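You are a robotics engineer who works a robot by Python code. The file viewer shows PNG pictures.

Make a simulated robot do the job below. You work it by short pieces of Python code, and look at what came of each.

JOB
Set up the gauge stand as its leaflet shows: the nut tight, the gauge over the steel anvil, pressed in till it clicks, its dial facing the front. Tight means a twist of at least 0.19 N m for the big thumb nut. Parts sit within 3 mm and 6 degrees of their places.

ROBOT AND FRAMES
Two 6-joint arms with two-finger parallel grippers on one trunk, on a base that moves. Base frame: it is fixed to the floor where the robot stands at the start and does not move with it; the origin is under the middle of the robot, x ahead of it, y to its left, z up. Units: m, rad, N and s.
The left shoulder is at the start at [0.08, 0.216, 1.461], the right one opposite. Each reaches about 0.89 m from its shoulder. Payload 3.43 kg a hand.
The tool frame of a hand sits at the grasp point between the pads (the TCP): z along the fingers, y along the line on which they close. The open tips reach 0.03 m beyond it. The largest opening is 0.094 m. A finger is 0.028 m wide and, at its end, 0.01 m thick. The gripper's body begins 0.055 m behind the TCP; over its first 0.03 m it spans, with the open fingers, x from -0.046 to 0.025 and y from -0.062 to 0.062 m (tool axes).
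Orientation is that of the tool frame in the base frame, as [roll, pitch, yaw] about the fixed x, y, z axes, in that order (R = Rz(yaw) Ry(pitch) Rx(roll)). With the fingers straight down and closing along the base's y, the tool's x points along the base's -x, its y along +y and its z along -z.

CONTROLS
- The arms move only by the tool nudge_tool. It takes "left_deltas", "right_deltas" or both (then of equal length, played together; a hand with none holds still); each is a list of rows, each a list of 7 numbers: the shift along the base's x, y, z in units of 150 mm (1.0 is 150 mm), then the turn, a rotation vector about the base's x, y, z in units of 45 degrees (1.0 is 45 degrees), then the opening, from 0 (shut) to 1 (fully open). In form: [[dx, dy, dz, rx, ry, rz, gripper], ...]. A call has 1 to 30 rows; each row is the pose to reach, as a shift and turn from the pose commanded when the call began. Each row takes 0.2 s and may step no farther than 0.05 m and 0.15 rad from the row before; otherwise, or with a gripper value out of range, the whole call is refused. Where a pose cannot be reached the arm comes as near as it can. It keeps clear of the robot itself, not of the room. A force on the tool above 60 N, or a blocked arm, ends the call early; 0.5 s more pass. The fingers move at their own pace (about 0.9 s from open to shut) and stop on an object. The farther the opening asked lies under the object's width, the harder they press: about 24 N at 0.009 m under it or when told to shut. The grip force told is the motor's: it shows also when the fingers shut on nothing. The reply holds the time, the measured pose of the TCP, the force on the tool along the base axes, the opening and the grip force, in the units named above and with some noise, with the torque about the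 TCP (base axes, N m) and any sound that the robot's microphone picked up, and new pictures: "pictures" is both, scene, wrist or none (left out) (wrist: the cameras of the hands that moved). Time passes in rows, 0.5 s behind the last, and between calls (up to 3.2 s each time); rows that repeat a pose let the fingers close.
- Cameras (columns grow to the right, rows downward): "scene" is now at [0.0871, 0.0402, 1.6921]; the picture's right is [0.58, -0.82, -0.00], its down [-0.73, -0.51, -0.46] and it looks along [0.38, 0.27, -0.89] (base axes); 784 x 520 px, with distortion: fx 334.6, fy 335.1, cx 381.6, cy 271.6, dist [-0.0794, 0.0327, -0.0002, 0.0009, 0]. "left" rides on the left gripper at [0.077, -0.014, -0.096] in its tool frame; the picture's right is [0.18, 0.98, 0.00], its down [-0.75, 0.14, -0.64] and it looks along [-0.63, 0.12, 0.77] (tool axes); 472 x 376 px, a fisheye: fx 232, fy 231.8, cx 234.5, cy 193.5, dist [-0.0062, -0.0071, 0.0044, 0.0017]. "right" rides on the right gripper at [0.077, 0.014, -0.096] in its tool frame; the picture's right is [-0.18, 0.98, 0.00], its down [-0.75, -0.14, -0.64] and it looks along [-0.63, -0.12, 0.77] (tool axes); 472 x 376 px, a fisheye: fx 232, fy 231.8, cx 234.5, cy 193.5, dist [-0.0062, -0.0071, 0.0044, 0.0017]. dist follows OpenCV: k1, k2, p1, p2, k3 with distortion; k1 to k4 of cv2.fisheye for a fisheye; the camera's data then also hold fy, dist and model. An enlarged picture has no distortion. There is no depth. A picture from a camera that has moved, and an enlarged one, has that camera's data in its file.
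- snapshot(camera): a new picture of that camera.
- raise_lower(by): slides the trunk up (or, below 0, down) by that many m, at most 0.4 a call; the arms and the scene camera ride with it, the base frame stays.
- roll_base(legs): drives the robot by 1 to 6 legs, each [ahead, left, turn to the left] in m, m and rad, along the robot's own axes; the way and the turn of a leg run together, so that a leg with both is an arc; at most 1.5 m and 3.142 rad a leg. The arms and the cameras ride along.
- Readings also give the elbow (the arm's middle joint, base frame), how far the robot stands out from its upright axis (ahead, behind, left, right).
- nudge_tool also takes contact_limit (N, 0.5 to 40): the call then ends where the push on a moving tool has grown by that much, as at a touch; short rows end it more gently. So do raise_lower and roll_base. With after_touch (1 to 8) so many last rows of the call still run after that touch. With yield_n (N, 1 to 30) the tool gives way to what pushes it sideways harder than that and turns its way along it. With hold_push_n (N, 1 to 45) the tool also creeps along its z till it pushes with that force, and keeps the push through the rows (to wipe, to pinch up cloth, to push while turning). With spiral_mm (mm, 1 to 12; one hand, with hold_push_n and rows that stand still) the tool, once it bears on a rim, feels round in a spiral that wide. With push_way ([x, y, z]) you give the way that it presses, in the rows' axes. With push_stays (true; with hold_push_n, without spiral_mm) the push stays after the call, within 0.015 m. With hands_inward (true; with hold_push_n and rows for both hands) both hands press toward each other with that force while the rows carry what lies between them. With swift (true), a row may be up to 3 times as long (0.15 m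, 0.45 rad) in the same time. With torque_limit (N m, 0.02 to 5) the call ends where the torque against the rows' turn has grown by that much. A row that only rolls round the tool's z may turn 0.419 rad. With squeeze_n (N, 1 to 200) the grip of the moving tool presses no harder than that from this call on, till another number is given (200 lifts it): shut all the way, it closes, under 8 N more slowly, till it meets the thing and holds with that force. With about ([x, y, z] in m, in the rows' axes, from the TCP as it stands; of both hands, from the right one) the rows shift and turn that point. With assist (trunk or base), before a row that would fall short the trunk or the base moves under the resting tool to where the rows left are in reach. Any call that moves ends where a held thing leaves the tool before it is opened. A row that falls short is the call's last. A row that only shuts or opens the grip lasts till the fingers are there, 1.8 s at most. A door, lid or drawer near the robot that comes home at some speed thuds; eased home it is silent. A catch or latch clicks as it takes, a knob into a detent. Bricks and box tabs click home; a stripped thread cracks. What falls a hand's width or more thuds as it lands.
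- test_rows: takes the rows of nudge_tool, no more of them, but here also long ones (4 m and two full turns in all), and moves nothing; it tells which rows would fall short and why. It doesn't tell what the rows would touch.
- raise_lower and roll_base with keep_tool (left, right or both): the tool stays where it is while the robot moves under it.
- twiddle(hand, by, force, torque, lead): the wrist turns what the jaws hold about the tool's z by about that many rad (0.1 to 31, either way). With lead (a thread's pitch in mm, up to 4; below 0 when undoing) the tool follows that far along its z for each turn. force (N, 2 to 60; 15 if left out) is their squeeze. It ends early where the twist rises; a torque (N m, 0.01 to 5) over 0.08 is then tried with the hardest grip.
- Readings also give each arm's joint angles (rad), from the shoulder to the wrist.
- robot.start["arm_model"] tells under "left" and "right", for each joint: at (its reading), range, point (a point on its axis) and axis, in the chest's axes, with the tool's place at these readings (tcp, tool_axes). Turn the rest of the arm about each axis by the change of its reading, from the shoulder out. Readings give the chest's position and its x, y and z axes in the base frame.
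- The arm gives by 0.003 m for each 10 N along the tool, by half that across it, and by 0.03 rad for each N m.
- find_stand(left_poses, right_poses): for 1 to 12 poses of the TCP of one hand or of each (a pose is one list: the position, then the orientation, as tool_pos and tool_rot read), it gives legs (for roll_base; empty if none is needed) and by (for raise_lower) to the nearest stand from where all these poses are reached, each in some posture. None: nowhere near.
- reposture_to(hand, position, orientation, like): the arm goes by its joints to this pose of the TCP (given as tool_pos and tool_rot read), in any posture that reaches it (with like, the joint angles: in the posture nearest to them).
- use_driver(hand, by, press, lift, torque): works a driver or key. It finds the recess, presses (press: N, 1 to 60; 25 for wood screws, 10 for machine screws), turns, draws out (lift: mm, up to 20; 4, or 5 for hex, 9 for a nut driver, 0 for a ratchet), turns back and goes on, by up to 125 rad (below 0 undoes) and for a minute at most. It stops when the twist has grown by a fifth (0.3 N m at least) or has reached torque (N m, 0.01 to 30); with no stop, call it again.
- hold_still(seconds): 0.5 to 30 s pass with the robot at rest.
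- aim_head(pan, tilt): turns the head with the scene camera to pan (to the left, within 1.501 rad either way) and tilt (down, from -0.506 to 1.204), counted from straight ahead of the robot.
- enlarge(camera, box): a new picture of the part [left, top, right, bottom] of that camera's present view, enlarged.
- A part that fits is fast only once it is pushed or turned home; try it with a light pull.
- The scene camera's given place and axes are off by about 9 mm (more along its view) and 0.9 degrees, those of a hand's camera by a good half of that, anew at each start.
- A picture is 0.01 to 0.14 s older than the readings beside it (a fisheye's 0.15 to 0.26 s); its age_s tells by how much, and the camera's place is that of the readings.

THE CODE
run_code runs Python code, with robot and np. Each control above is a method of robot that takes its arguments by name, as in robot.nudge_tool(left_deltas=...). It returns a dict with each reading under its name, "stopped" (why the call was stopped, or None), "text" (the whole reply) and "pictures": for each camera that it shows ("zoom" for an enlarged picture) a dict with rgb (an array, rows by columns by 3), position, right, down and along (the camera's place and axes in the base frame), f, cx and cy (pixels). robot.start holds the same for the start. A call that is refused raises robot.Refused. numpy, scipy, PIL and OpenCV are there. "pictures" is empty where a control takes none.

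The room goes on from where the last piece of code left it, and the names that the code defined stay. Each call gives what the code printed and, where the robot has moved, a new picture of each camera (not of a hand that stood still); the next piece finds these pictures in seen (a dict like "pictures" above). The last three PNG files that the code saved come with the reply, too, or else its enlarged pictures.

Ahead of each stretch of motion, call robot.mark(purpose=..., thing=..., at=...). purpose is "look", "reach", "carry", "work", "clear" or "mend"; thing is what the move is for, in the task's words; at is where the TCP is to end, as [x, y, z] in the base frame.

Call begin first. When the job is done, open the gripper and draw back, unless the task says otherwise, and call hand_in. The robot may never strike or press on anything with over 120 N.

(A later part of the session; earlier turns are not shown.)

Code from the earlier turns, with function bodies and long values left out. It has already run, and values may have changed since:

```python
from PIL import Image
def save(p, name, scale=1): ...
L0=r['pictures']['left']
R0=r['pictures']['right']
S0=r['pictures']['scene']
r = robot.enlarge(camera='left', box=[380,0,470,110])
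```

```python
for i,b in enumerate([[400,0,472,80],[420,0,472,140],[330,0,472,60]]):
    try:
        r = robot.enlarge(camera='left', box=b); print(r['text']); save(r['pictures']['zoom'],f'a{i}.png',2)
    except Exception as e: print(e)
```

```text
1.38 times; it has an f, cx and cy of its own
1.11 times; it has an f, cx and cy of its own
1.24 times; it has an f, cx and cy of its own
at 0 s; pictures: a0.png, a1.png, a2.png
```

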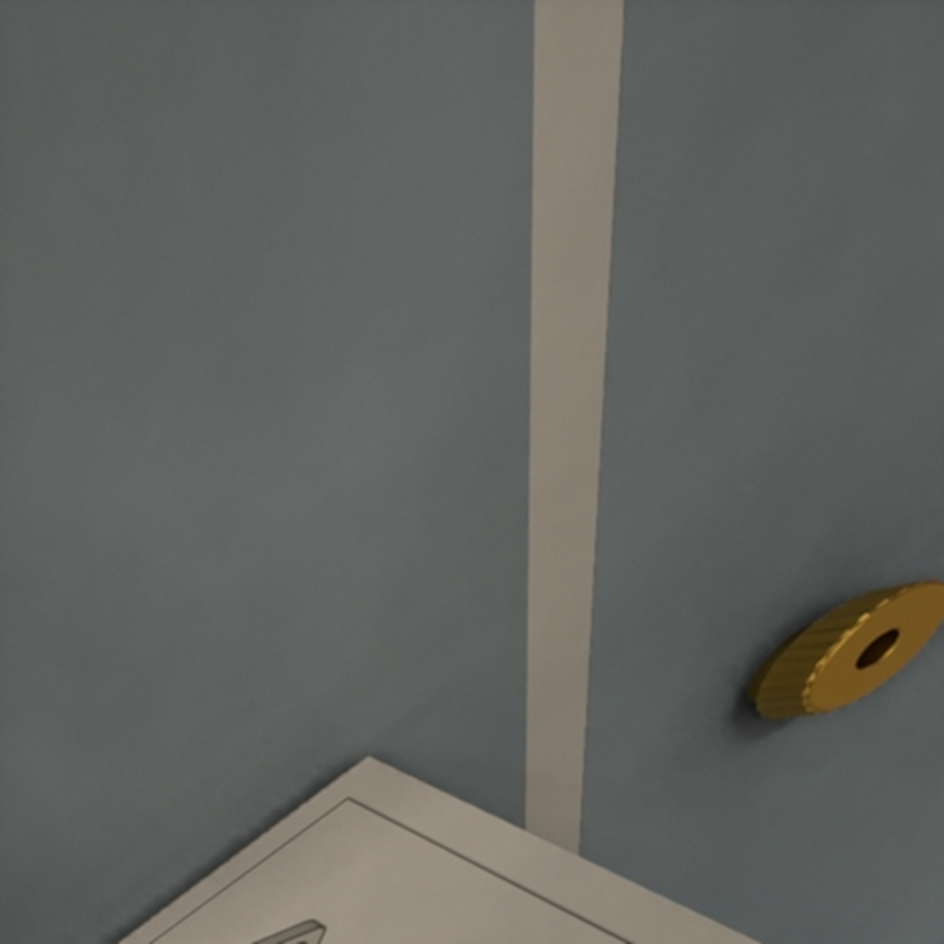

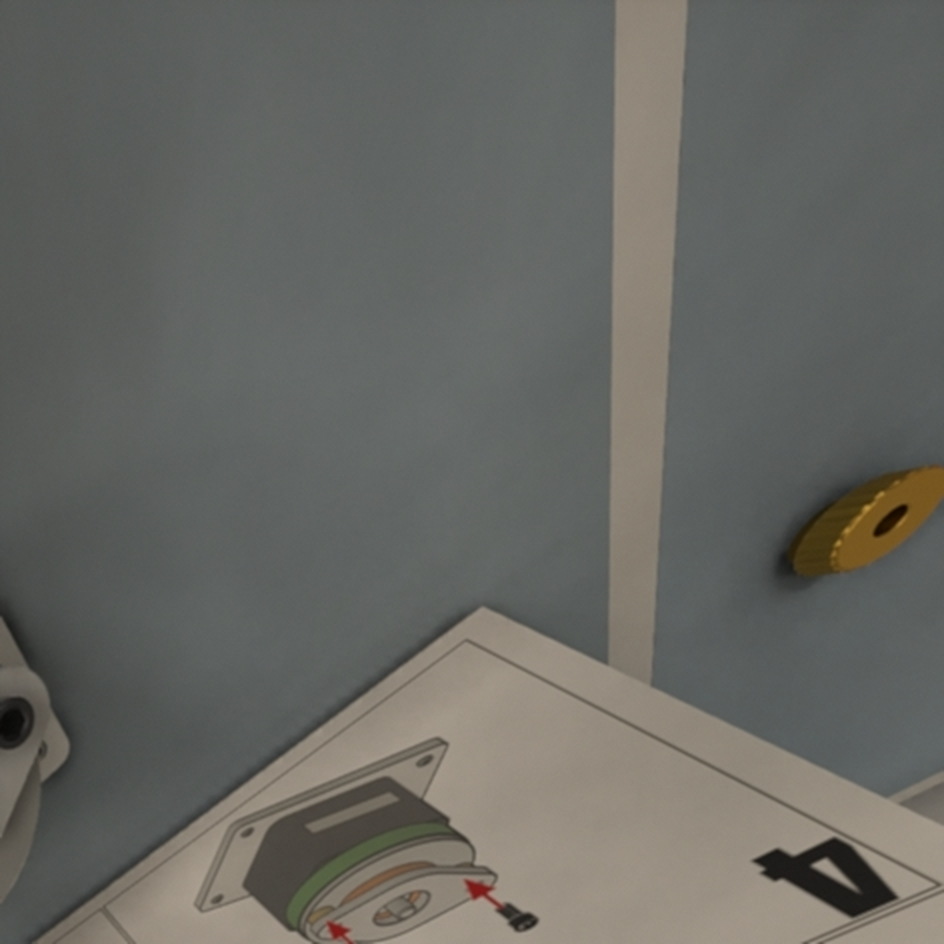

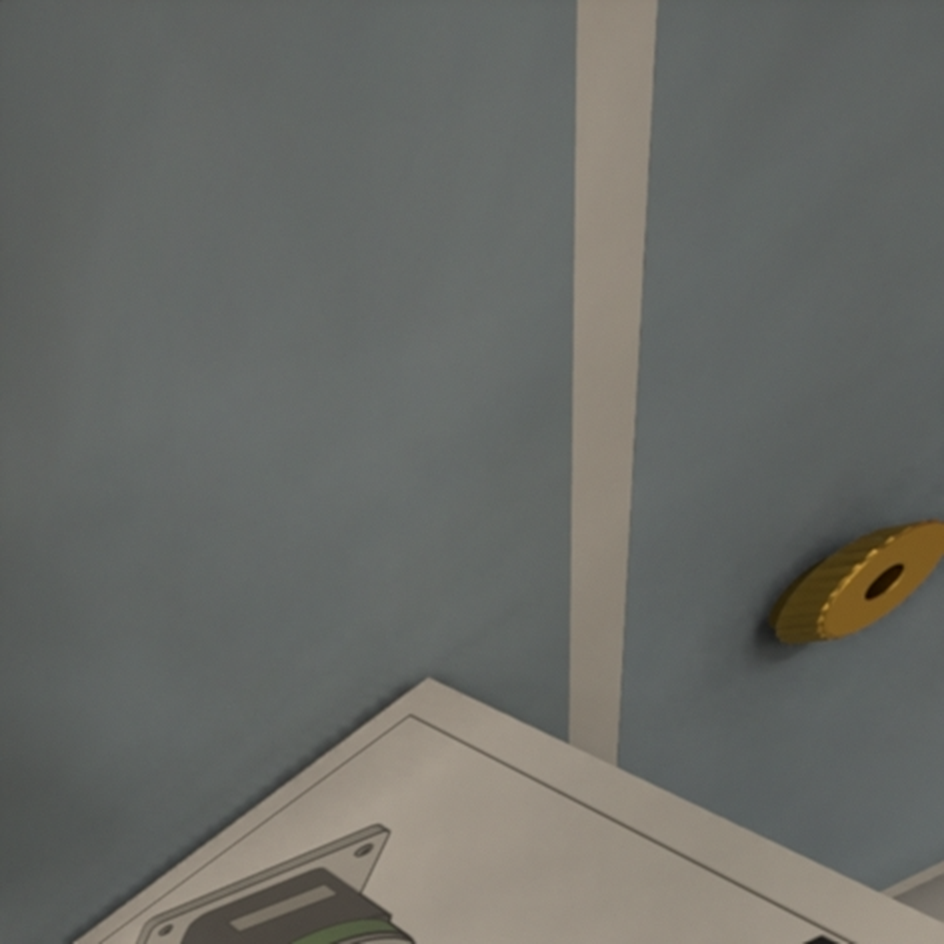

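```python
import cv2
from scipy.spatial.transform import Rotation as Rot
np.set_printoptions(precision=4, suppress=True)
def ray(p, u, v):
    fx=p['f']; fy=p.get('fy',fx)
    K=np.array([[fx,0,p['cx']],[0,fy,p['cy']],[0,0,1.]])
    pt=np.array([[[u,v]]],float)
    if p.get('model')=='fisheye':
        n=cv2.fisheye.undistortPoints(pt,K,np.array(p['dist'],float).reshape(4,1))[0,0]
    elif 'dist' in p and p['dist'] is not None:
        n=cv2.undistortPoints(pt,K,np.array(p['dist'],float))[0,0]
    else:
        n=np.array([(u-p['cx'])/fx,(v-p['cy'])/fy])
    d=n[0]*np.array(p['right'])+n[1]*np.array(p['down'])+np.array(p['along'])
    return np.array(p['position'],float), d/np.linalg.norm(d)
def proj(p, X):
    X=np.atleast_2d(X)-np.array(p['position'])
    c=np.stack([X@np.array(p['right']),X@np.array(p['down']),X@np.array(p['along'])],1)
    fx=p['f']; fy=p.get('fy',fx)
    K=np.array([[fx,0,p['cx']],[0,fy,p['cy']],[0,0,1.]])
    if p.get('model')=='fisheye':
        return cv2.fisheye.projectPoints(c.reshape(-1,1,3),np.zeros(3),np.zeros(3),K,np.array(p['dist'],float))[0].reshape(-1,2)
    d=np.array(p['dist'],float) if p.get('dist') is not None else np.zeros(5)
    return cv2.projectPoints(c,np.zeros(3),np.zeros(3),K,d)[0].reshape(-1,2)
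def onz(p,u,v,z):
    o,d=ray(p,u,v); return o+d*(z-o[2])/d[2]
def tri(*obs):
    A=np.zeros((3,3)); b=np.zeros(3); rs=[]
    for p,u,v in obs:
        o,d=ray(p,u,v); M=np.eye(3)-np.outer(d,d); A+=M; b+=M@o; rs.append((o,M))
    X=np.linalg.solve(A,b)
    return X,[round(float(np.linalg.norm(M@(X-o))),4) for o,M in rs]
print({k:v for k,v in S0.items() if k!='rgb'})
print('bush',tri((S0,892/2,500/2),(R0,1243/3,347/3),(L0,260/3,602/3)))
print('sq',tri((S0,907/2,550/2),(R0,1134/3,210/3),(L0,154/3,495/3)))
print('matcorner',tri((S0,899/2,582/2),(R0,1080/3,97/3),(L0,135/3,412/3)))
```

```text
{'position': array([0.0871, 0.0402, 1.6921]), 'right': array([ 0.5771, -0.8167, -0.0001]), 'down': array([-0.7254, -0.5126, -0.4594]), 'along': array([ 0.3751,  0.2652, -0.8883]), 'f': 334.6, 'cx': 381.6, 'cy': 271.6, 'fy': 335.1, 'dist': array([-0.0794,  0.0327, -0.0002,  0.0009,  0.    ]), 'model': 'radial', 'age_s': 0.034}
bush (array([0.6013, 0.1773, 0.8696]), [0.0035, 0.0022, 0.0054])
sq (array([0.5468, 0.119 , 0.8633]), [0.0027, 0.0029, 0.0055])
matcorner (array([0.5065, 0.1051, 0.8484]), [0.0038, 0.0038, 0.0075])
at 0 s; pictures: none, as the robot has not moved
```

```python
zt=0.845
for n,(u,v,z) in dict(matFL=(899,582,zt),edgeL=(680,656,zt),cornerFR=(1187,490,zt),backR=(1085,352,zt),leafBL=(838,426,zt),leafBR=(1073,371,zt),
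   leafmBL=(550,515,zt),baseFLbot=(975,467,zt),baseFRbot=(1053,445,zt),hole=(983,427,zt+.04),nut=(1069,407,zt+.015),col=(1000,525,zt+.01),wallfoot=(1200,430,0),wallcorner=(1485,345,0),leg=(983,652,0),leg2=(1345,812,0),leg3=(1548,727,0)).items():
    print(n,onz(S0,u/2,v/2,z))
r = robot.enlarge(camera='left', box=[400,0,472,80]); z=r['pictures']['zoom']
print('brass nut',onz(z,878/2,650/2,zt+.01))
```

```text
matFL [0.5041 0.1043 0.845 ]
edgeL [0.2454 0.2862 0.845 ]
cornerFR [ 0.893 -0.183  0.845]
backR [1.0639 0.0554 0.845 ]
leafBL [0.6818 0.3166 0.845 ]
leafBR [1.0108 0.0558 0.845 ]
leafmBL [0.302  0.5759 0.845 ]
baseFLbot [0.7382 0.1045 0.845 ]
baseFRbot [0.8479 0.0222 0.845 ]
hole [0.7799 0.1243 0.885 ]
nut [0.9192 0.0313 0.86  ]
col [0.6615 0.0285 0.855 ]
wallfoot [ 1.9479 -0.3669  0.    ]
wallcorner [ 2.9233 -1.0885  0.    ]
leg [ 0.8729 -0.1172  0.    ]
leg2 [ 1.0183 -1.0444  0.    ]
leg3 [ 1.5348 -1.4197  0.    ]
brass nut [0.2688 0.6804 0.855 ]
at 0 s; pictures: 023_zoom.png
```

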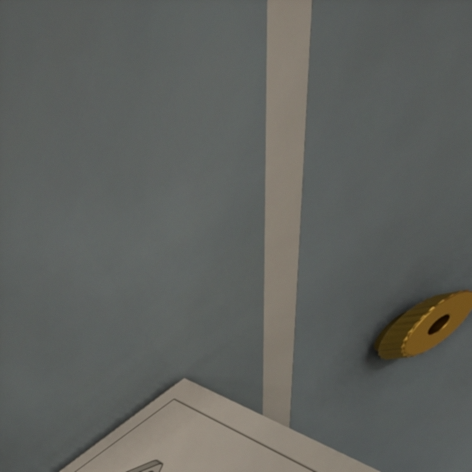

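```python
print('T left end',tri((S0,769/2,439/2),(L0,580/3,685/3)))
print('motor screw',tri((S0,712/2,495/2),(L0,637/3,365/3)))
print('leaf BL',tri((S0,550/2,515/2),(L0,1254/3,156/3)))
print('mat corner', tri((S0,899/2,582/2),(R0,1080/3,97/3)), tri((R0,1080/3,97/3),(L0,135/3,412/3)))
th=np.radians(54.1); nn=np.array([np.cos(th),np.sin(th),0]); ss=np.array([np.sin(th),-np.cos(th),0])
# leaflet top corners: same s as the bottom corners
for (ub,vb),(ut,vt) in [((838,426),(818,222)),((1073,371),(1089,176)),((550,515),(471,311))]:
    B=onz(S0,ub/2,vb/2,zt); o,d=ray(S0,ut/2,vt/2); t=((B-o)@ss)/(d@ss); T=o+t*d
    print(B@ss,B@nn,'top',T@nn,T[2])
r = robot.enlarge(camera='right', box=[150,0,330,60]); print(r['text']); save(r['pictures']['zoom'],'a1.png',2)
```

```text
T left end (array([0.5416, 0.3524, 0.943 ]), [0.0025, 0.0025])
motor screw (array([0.4251, 0.3589, 0.9455]), [0.0032, 0.0032])
leaf BL (array([0.3045, 0.5817, 0.8411]), [0.003, 0.003])
mat corner (array([0.5028, 0.1041, 0.8478]), [0.0001, 0.0001]) (array([0.508 , 0.1056, 0.8499]), [0.0056, 0.0056])
0.3665990915171065 0.6562462728384494 top 0.795965548268695 1.1134196360885842
0.7860484062700267 0.6378809259111186 top 0.7863622011896999 1.102684016658932
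-0.09310728182751701 0.6436077180047501 top 0.7934966450914123 1.1052145892460046
1.81 times; it has an f, cx and cy of its own
at 0 s; pictures: a1.png
```

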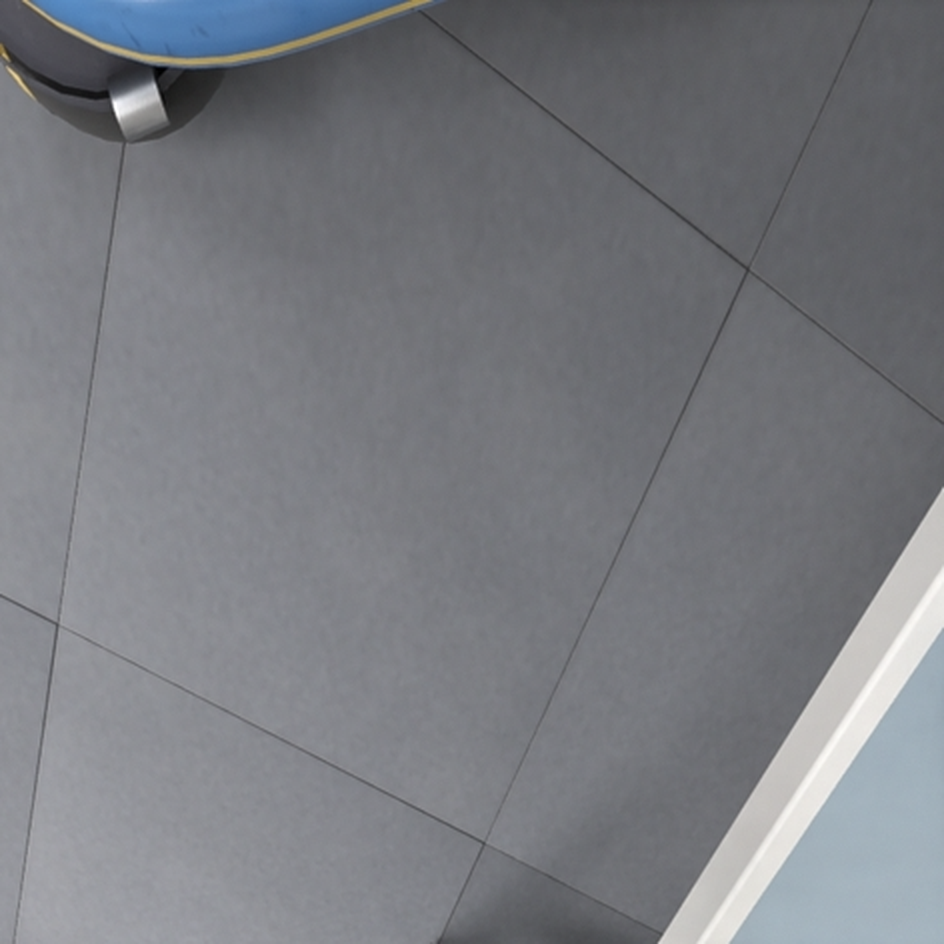

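```python
def leg_to(cur, tgt):
    x,y,h=cur; X,Y,H=tgt; t=H-h
    d=np.array([[np.cos(h),np.sin(h)],[-np.sin(h),np.cos(h)]])@np.array([X-x,Y-y])
    V=np.eye(2) if abs(t)<1e-6 else np.array([[np.sin(t),-(1-np.cos(t))],[1-np.cos(t),np.sin(t)]])/t
    a=np.linalg.solve(V,d); return [float(a[0]),float(a[1]),float(t)]
P=0.24*ss-0.02*nn
leg=leg_to(robot.start['robot x, y, heading'],[P[0],P[1],th]); print(leg)
endR=P+0.57*nn+0.047*ss+np.array([0,0,1.045])
robot.mark(purpose='reach',thing='gauge stand parts on the bench',at=endR.tolist())
r=robot.raise_lower(by=0.045); print(r['stopped'])
r=robot.roll_base(legs=[leg]); print(r['text']); last=r
```

```text
[0.09124419747793808, -0.2326005691605094, 0.9462231253289323]
None
t: 4.2
left_tool_pos: [0.1351, 0.4187, 1.0449]
left_tool_rot: [-3.141, 0.0, -2.197]
left_force: [0.3, 0.2, -0.9]
left_torque: [0.01, 0.01, -0.02]
left_opening: 0.0941
left_gripper_force: 0.1
left_joint angles: [0.415, 0.15, 0.0, 1.845, 0.0, -1.995, -0.415]
left_elbow: [0.0711, 0.1205, 1.1542]
right_tool_pos: [0.5511, 0.2762, 1.0455]
right_tool_rot: [-3.141, 0.0, -2.202]
right_force: [0.3, -0.9, -0.2]
right_torque: [0.0, -0.02, -0.01]
right_opening: 0.094
right_gripper_force: 0.1
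right_joint angles: [-0.335, 0.49, 0.0, 1.342, 0.0, -1.834, 0.337]
right_elbow: [0.4605, -0.0288, 1.2016]
trunk travel left (down, up): [-0.837, 0.003]
robot x, y, heading: [0.1781, -0.1592, 0.941]
stands out: [0.619, 0.383, 0.438, 0.381]
chest position: [0.1799, -0.1583, 1.5056]
chest axes: [[0.5872, 0.8094, 0.0], [-0.8094, 0.5872, -0.0005], [-0.0004, 0.0003, 1.0]]
head pan, tilt: [0.614, 1.093]
at 4 s; pictures: scene, right, left
```

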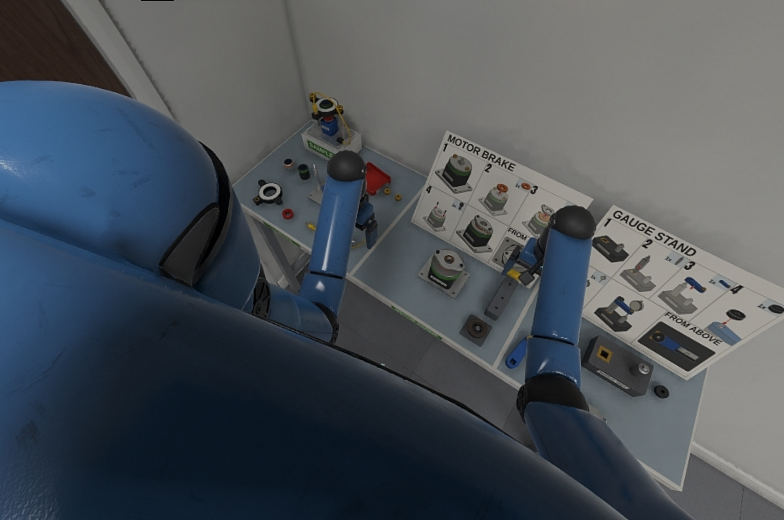

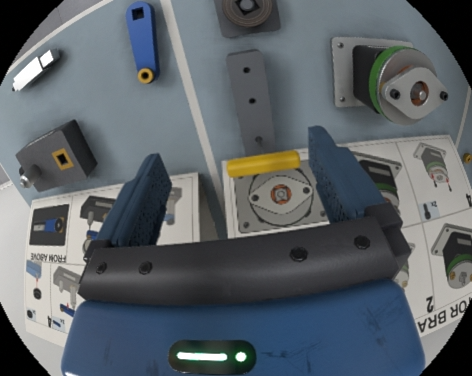

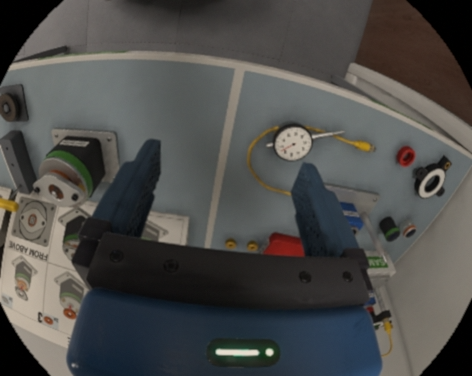

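```python
S1,L1,R1=seen['scene'],seen['left'],seen['right']
def zoom(cam,box,name,scale=2):
    r=robot.enlarge(camera=cam,box=[int(b) for b in box]); z=r['pictures']['zoom']; save(z,name,scale); return z
ZL1=zoom('left',[235,100,385,210],'a0.png',2.5)
ZL1b=zoom('left',[262,112,350,172],'a1.png',2.5)
ZS1=zoom('scene',[240,140,420,280],'a2.png',2)
```

```text
at 4 s; pictures: a0.png, a1.png, a2.png
```

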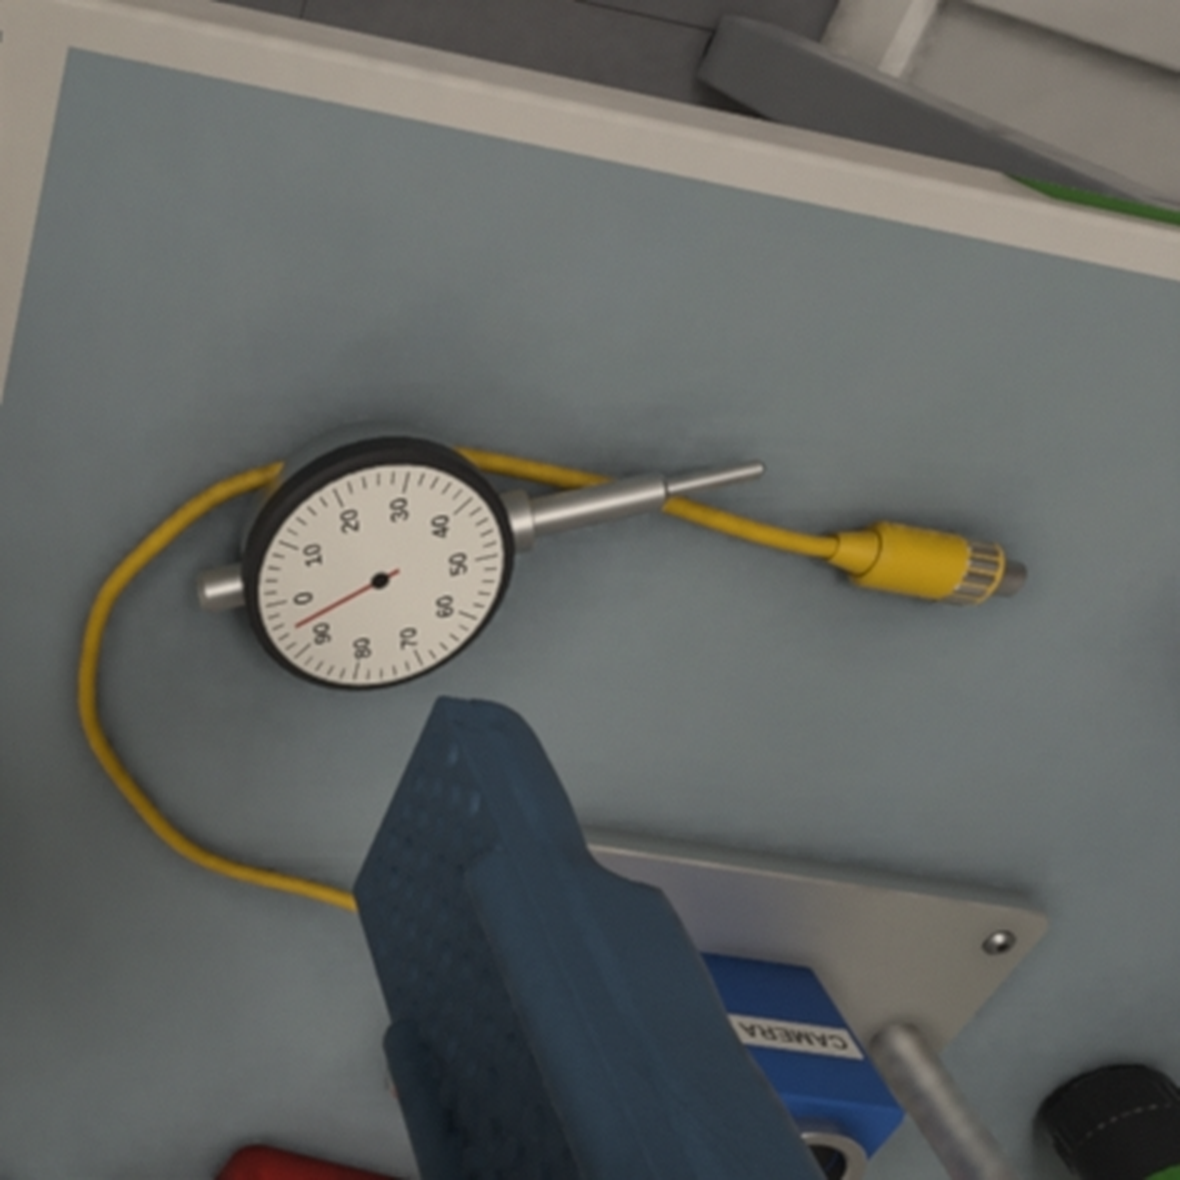

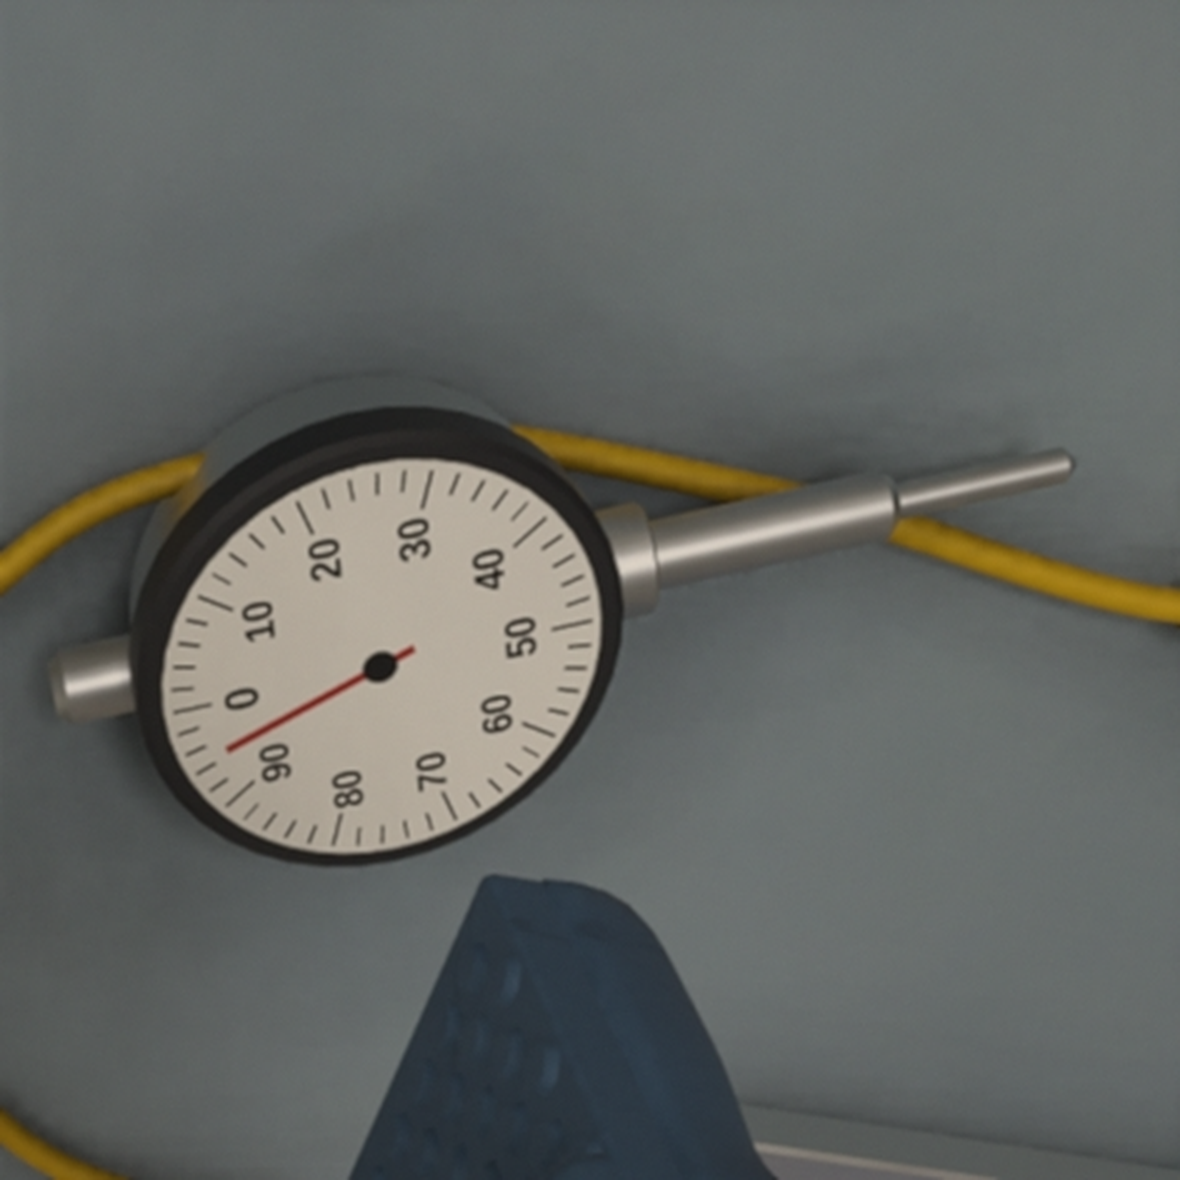

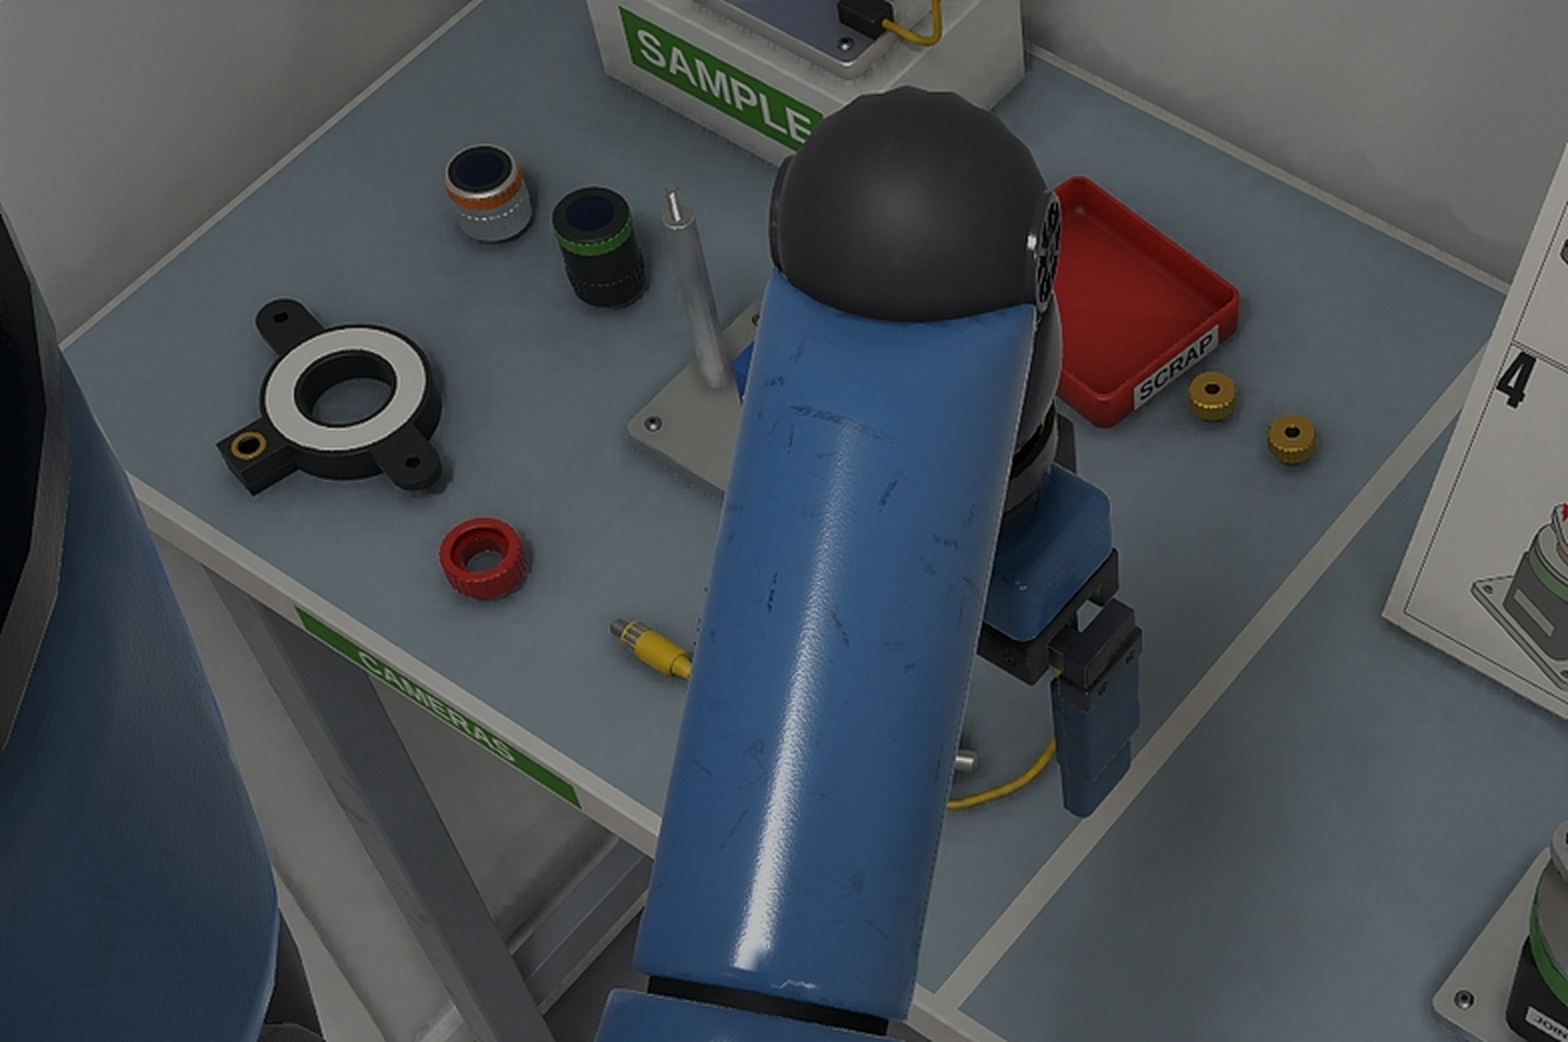

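```python
import os,time
print(sorted(os.listdir('.')))
im=Image.open('023_zoom.png'); print(im.info)
t0=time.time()
ZS_base=zoom('scene',[575,325,680,410],'a0.png',1.8)
ZR_base=zoom('right',[10,110,105,200],'a1.png',2.5)
ZR_arm=zoom('right',[110,0,180,95],'a2.png',2.5)
print(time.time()-t0, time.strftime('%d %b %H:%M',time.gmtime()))
```

```text
['.link', '.mark', '.new', '.shown', 'a.png', 'a0.png', 'a1.png', 'a2.png', 'b.png', 'now.json', 'pics', 'printed.txt']
Traceback (most recent call last):
  File "code13", line 4, in <module>
    im=Image.open('023_zoom.png'); print(im.info)
FileNotFoundError: [Errno 2] No such file or directory: '023_zoom.png'
at 4 s; pictures: none, as the robot has not moved
```

```python
t0=time.time()
ZS_base=zoom('scene',[575,325,680,410],'a0.png',1.8)
ZR_base=zoom('right',[10,110,105,200],'a1.png',2.5)
ZR_arm=zoom('right',[110,0,180,95],'a2.png',2.5)
print(time.time()-t0)
print(sorted(os.listdir('pics')))
```

```text
3.195282220840454
['000_left.json', '000_left.png', '000_right.json', '000_right.png', '000_scene.json', '000_scene.png', '001_left.json', '001_left.png', '001_right.json', '001_right.png', '001_scene.json', '001_scene.png', '002_zoom.json', '002_zoom.png', '003_zoom.json', '003_zoom.png', '004_zoom.json', '004_zoom.png', '005_zoom.json', '005_zoom.png', '006_zoom.json', '006_zoom.png', '007_zoom.json', '007_zoom.png', '008_zoom.json', '008_zoom.png', '009_zoom.json', '009_zoom.png', '010_zoom.json', '010_zoom.png', '011_zoom.json', '011_zoom.png', '012_zoom.json', '012_zoom.png', '013_right.json', '013_right.png', '014_zoom.json', '014_zoom.png', '015_zoom.json', '015_zoom.png', '016_left.json', '016_left.png', '017_right.json', '017_right.png', '018_scene.json', '018_scene.png', '019_zoom.json', '019_zoom.png', '020_zoom.json',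 '020_zoom.png', '021_zoom.json', '021_zoom.png', '022_zoom.json', '022_zoom.png', '023_zoom.json', '023_zoom.png', '024_zoom.json', '024_zoom.png', '026_scene.json', '026_scene.png', '027_left.json', '027_left.png', '027_right.json', '027_right.png', '027_scene.json', '027_scene.png', '028_zoom.json', '028_zoom.png', '029_zoom.json', '029_zoom.png', '030_zoom.json', '030_zoom.png', '031_zoom.json', '031_zoom.png', '032_zoom.json', '032_zoom.png', '033_zoom.json', '033_zoom.png']
at 4 s; pictures: a0.png, a1.png, a2.png
```

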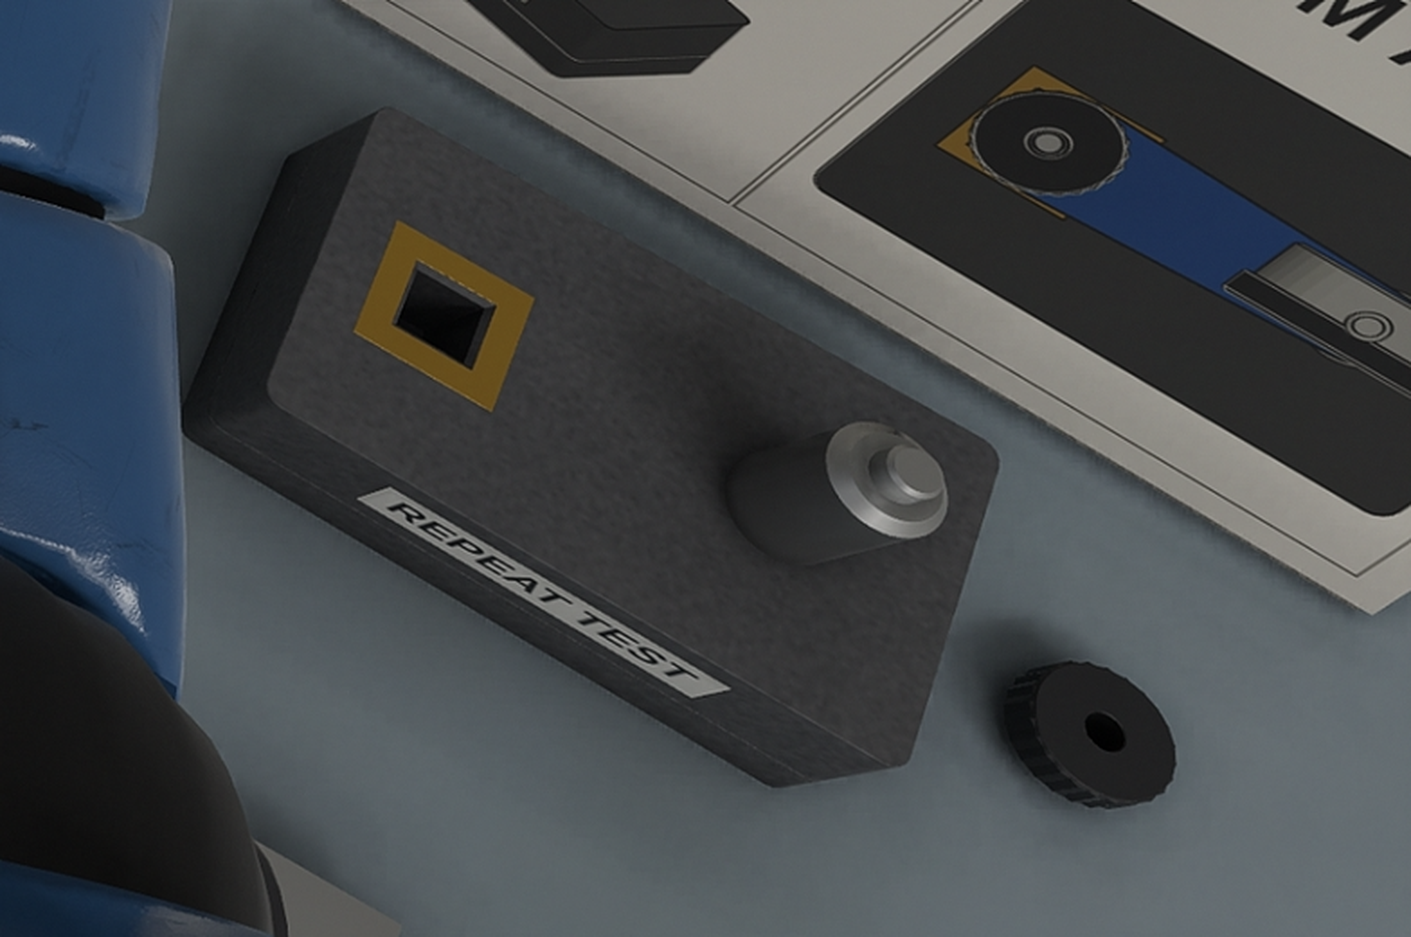

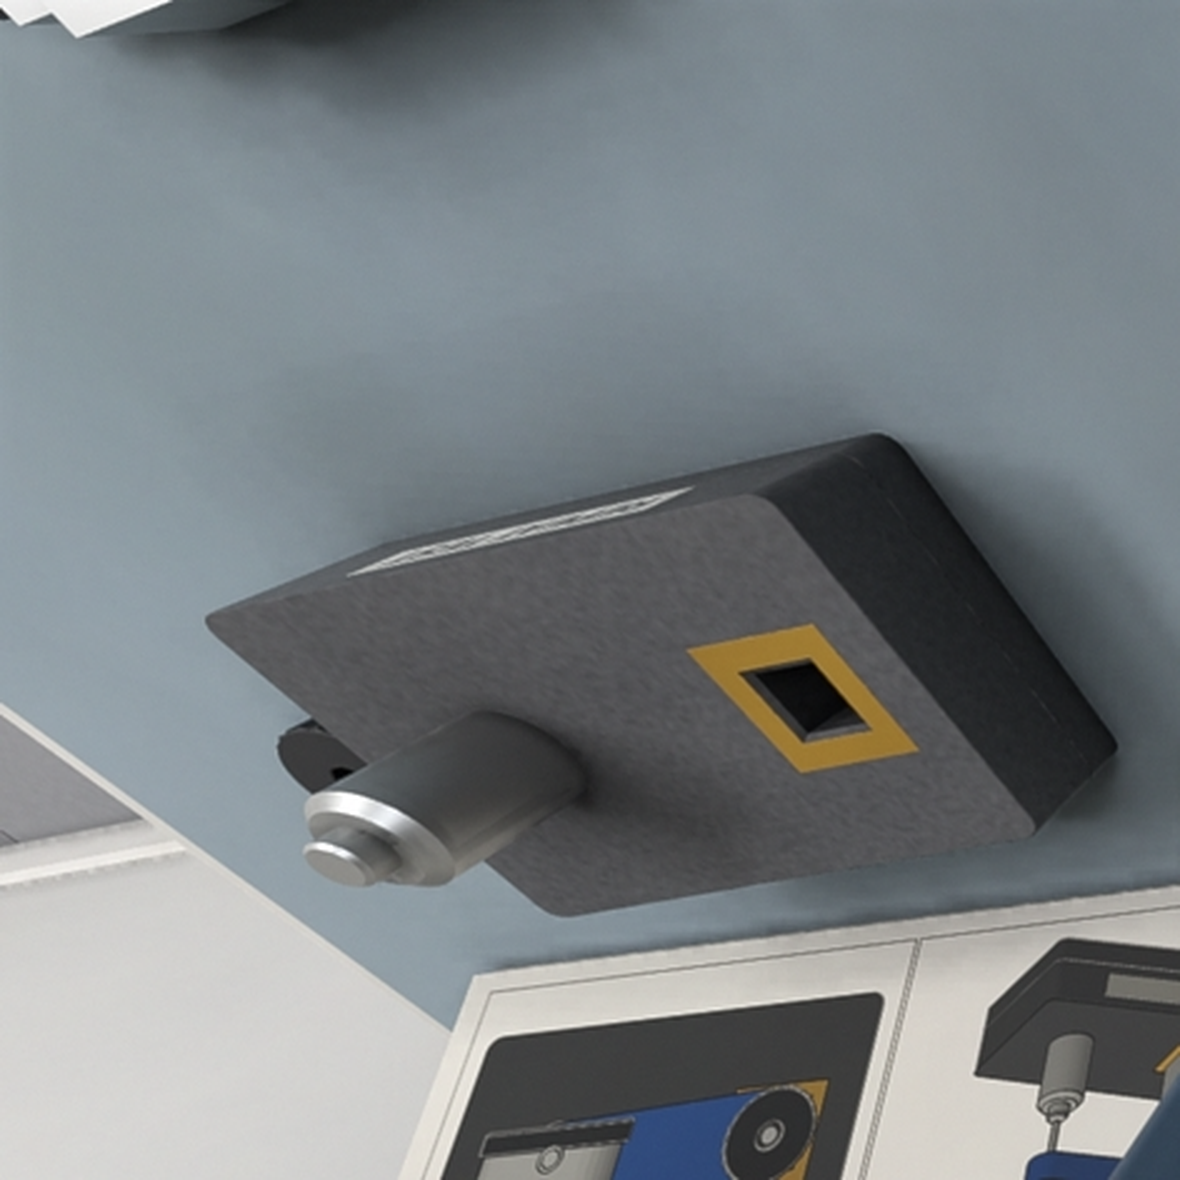

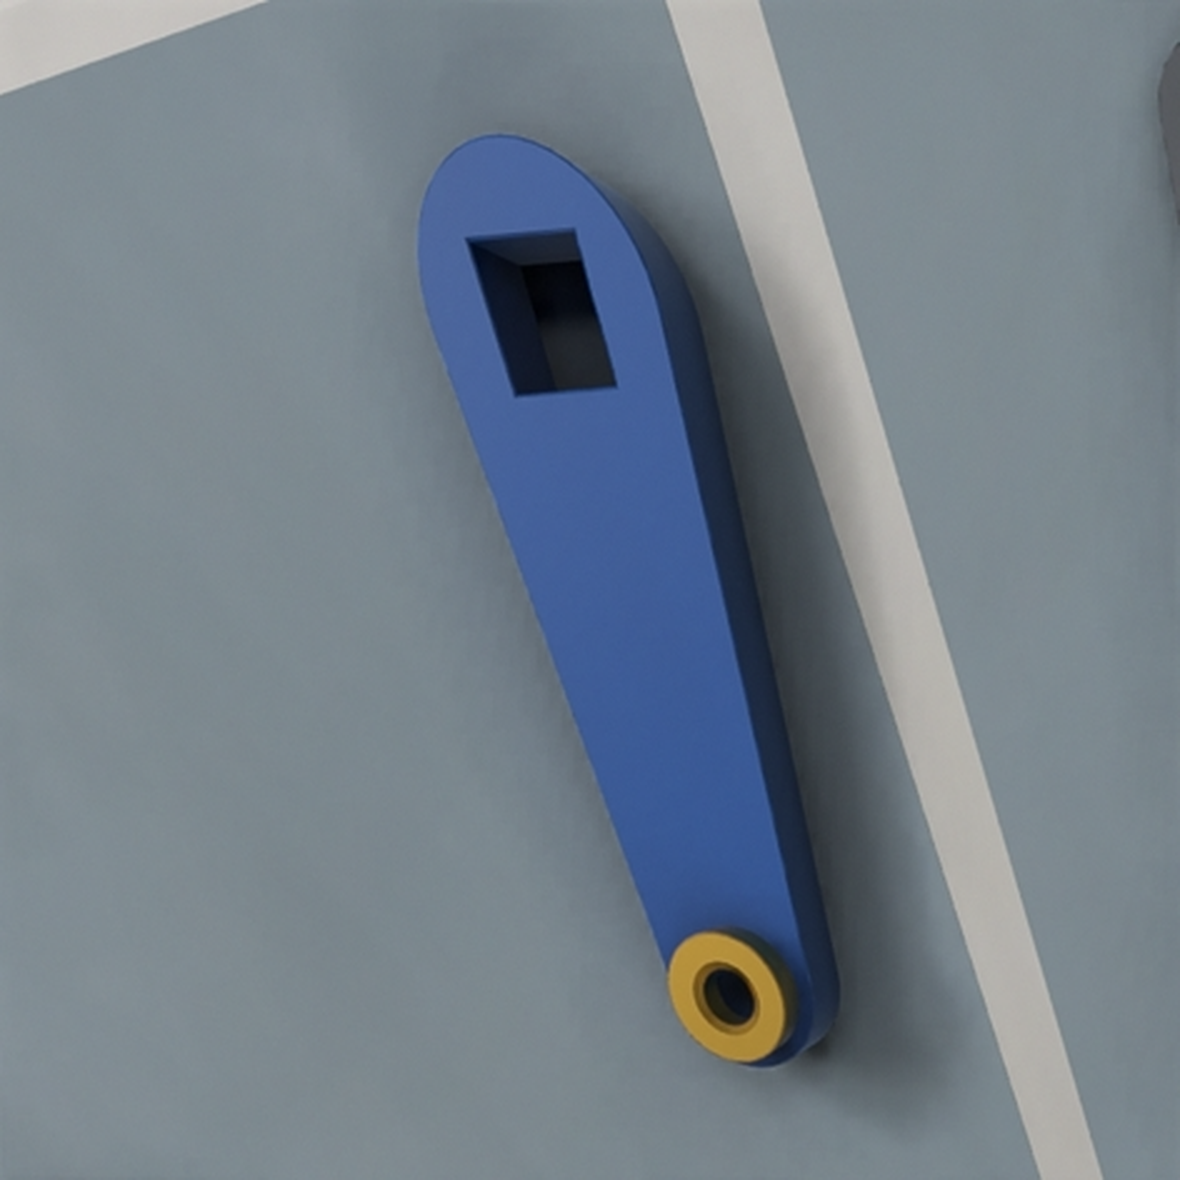

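```python
import json
print(open('pics/031_zoom.json').read())
Za=zoom('scene',[400,200,540,380],'a0.png',2)
Zb=zoom('right',[215,10,440,180],'a1.png',2.5)
Zc=zoom('left',[30,110,200,260],'a2.png',2.5)
```

```text
{"position": [0.1976, -0.0652, 1.737], "right": [0.9999, -0.0125, 0.0004], "down": [-0.0109, -0.8882, -0.4593], "along": [0.0061, 0.4592, -0.8883], "f": 1929.6, "cx": -1080.1, "cy": -315.1, "age_s": 0.039}
at 4 s; pictures: a0.png, a1.png, a2.png
```

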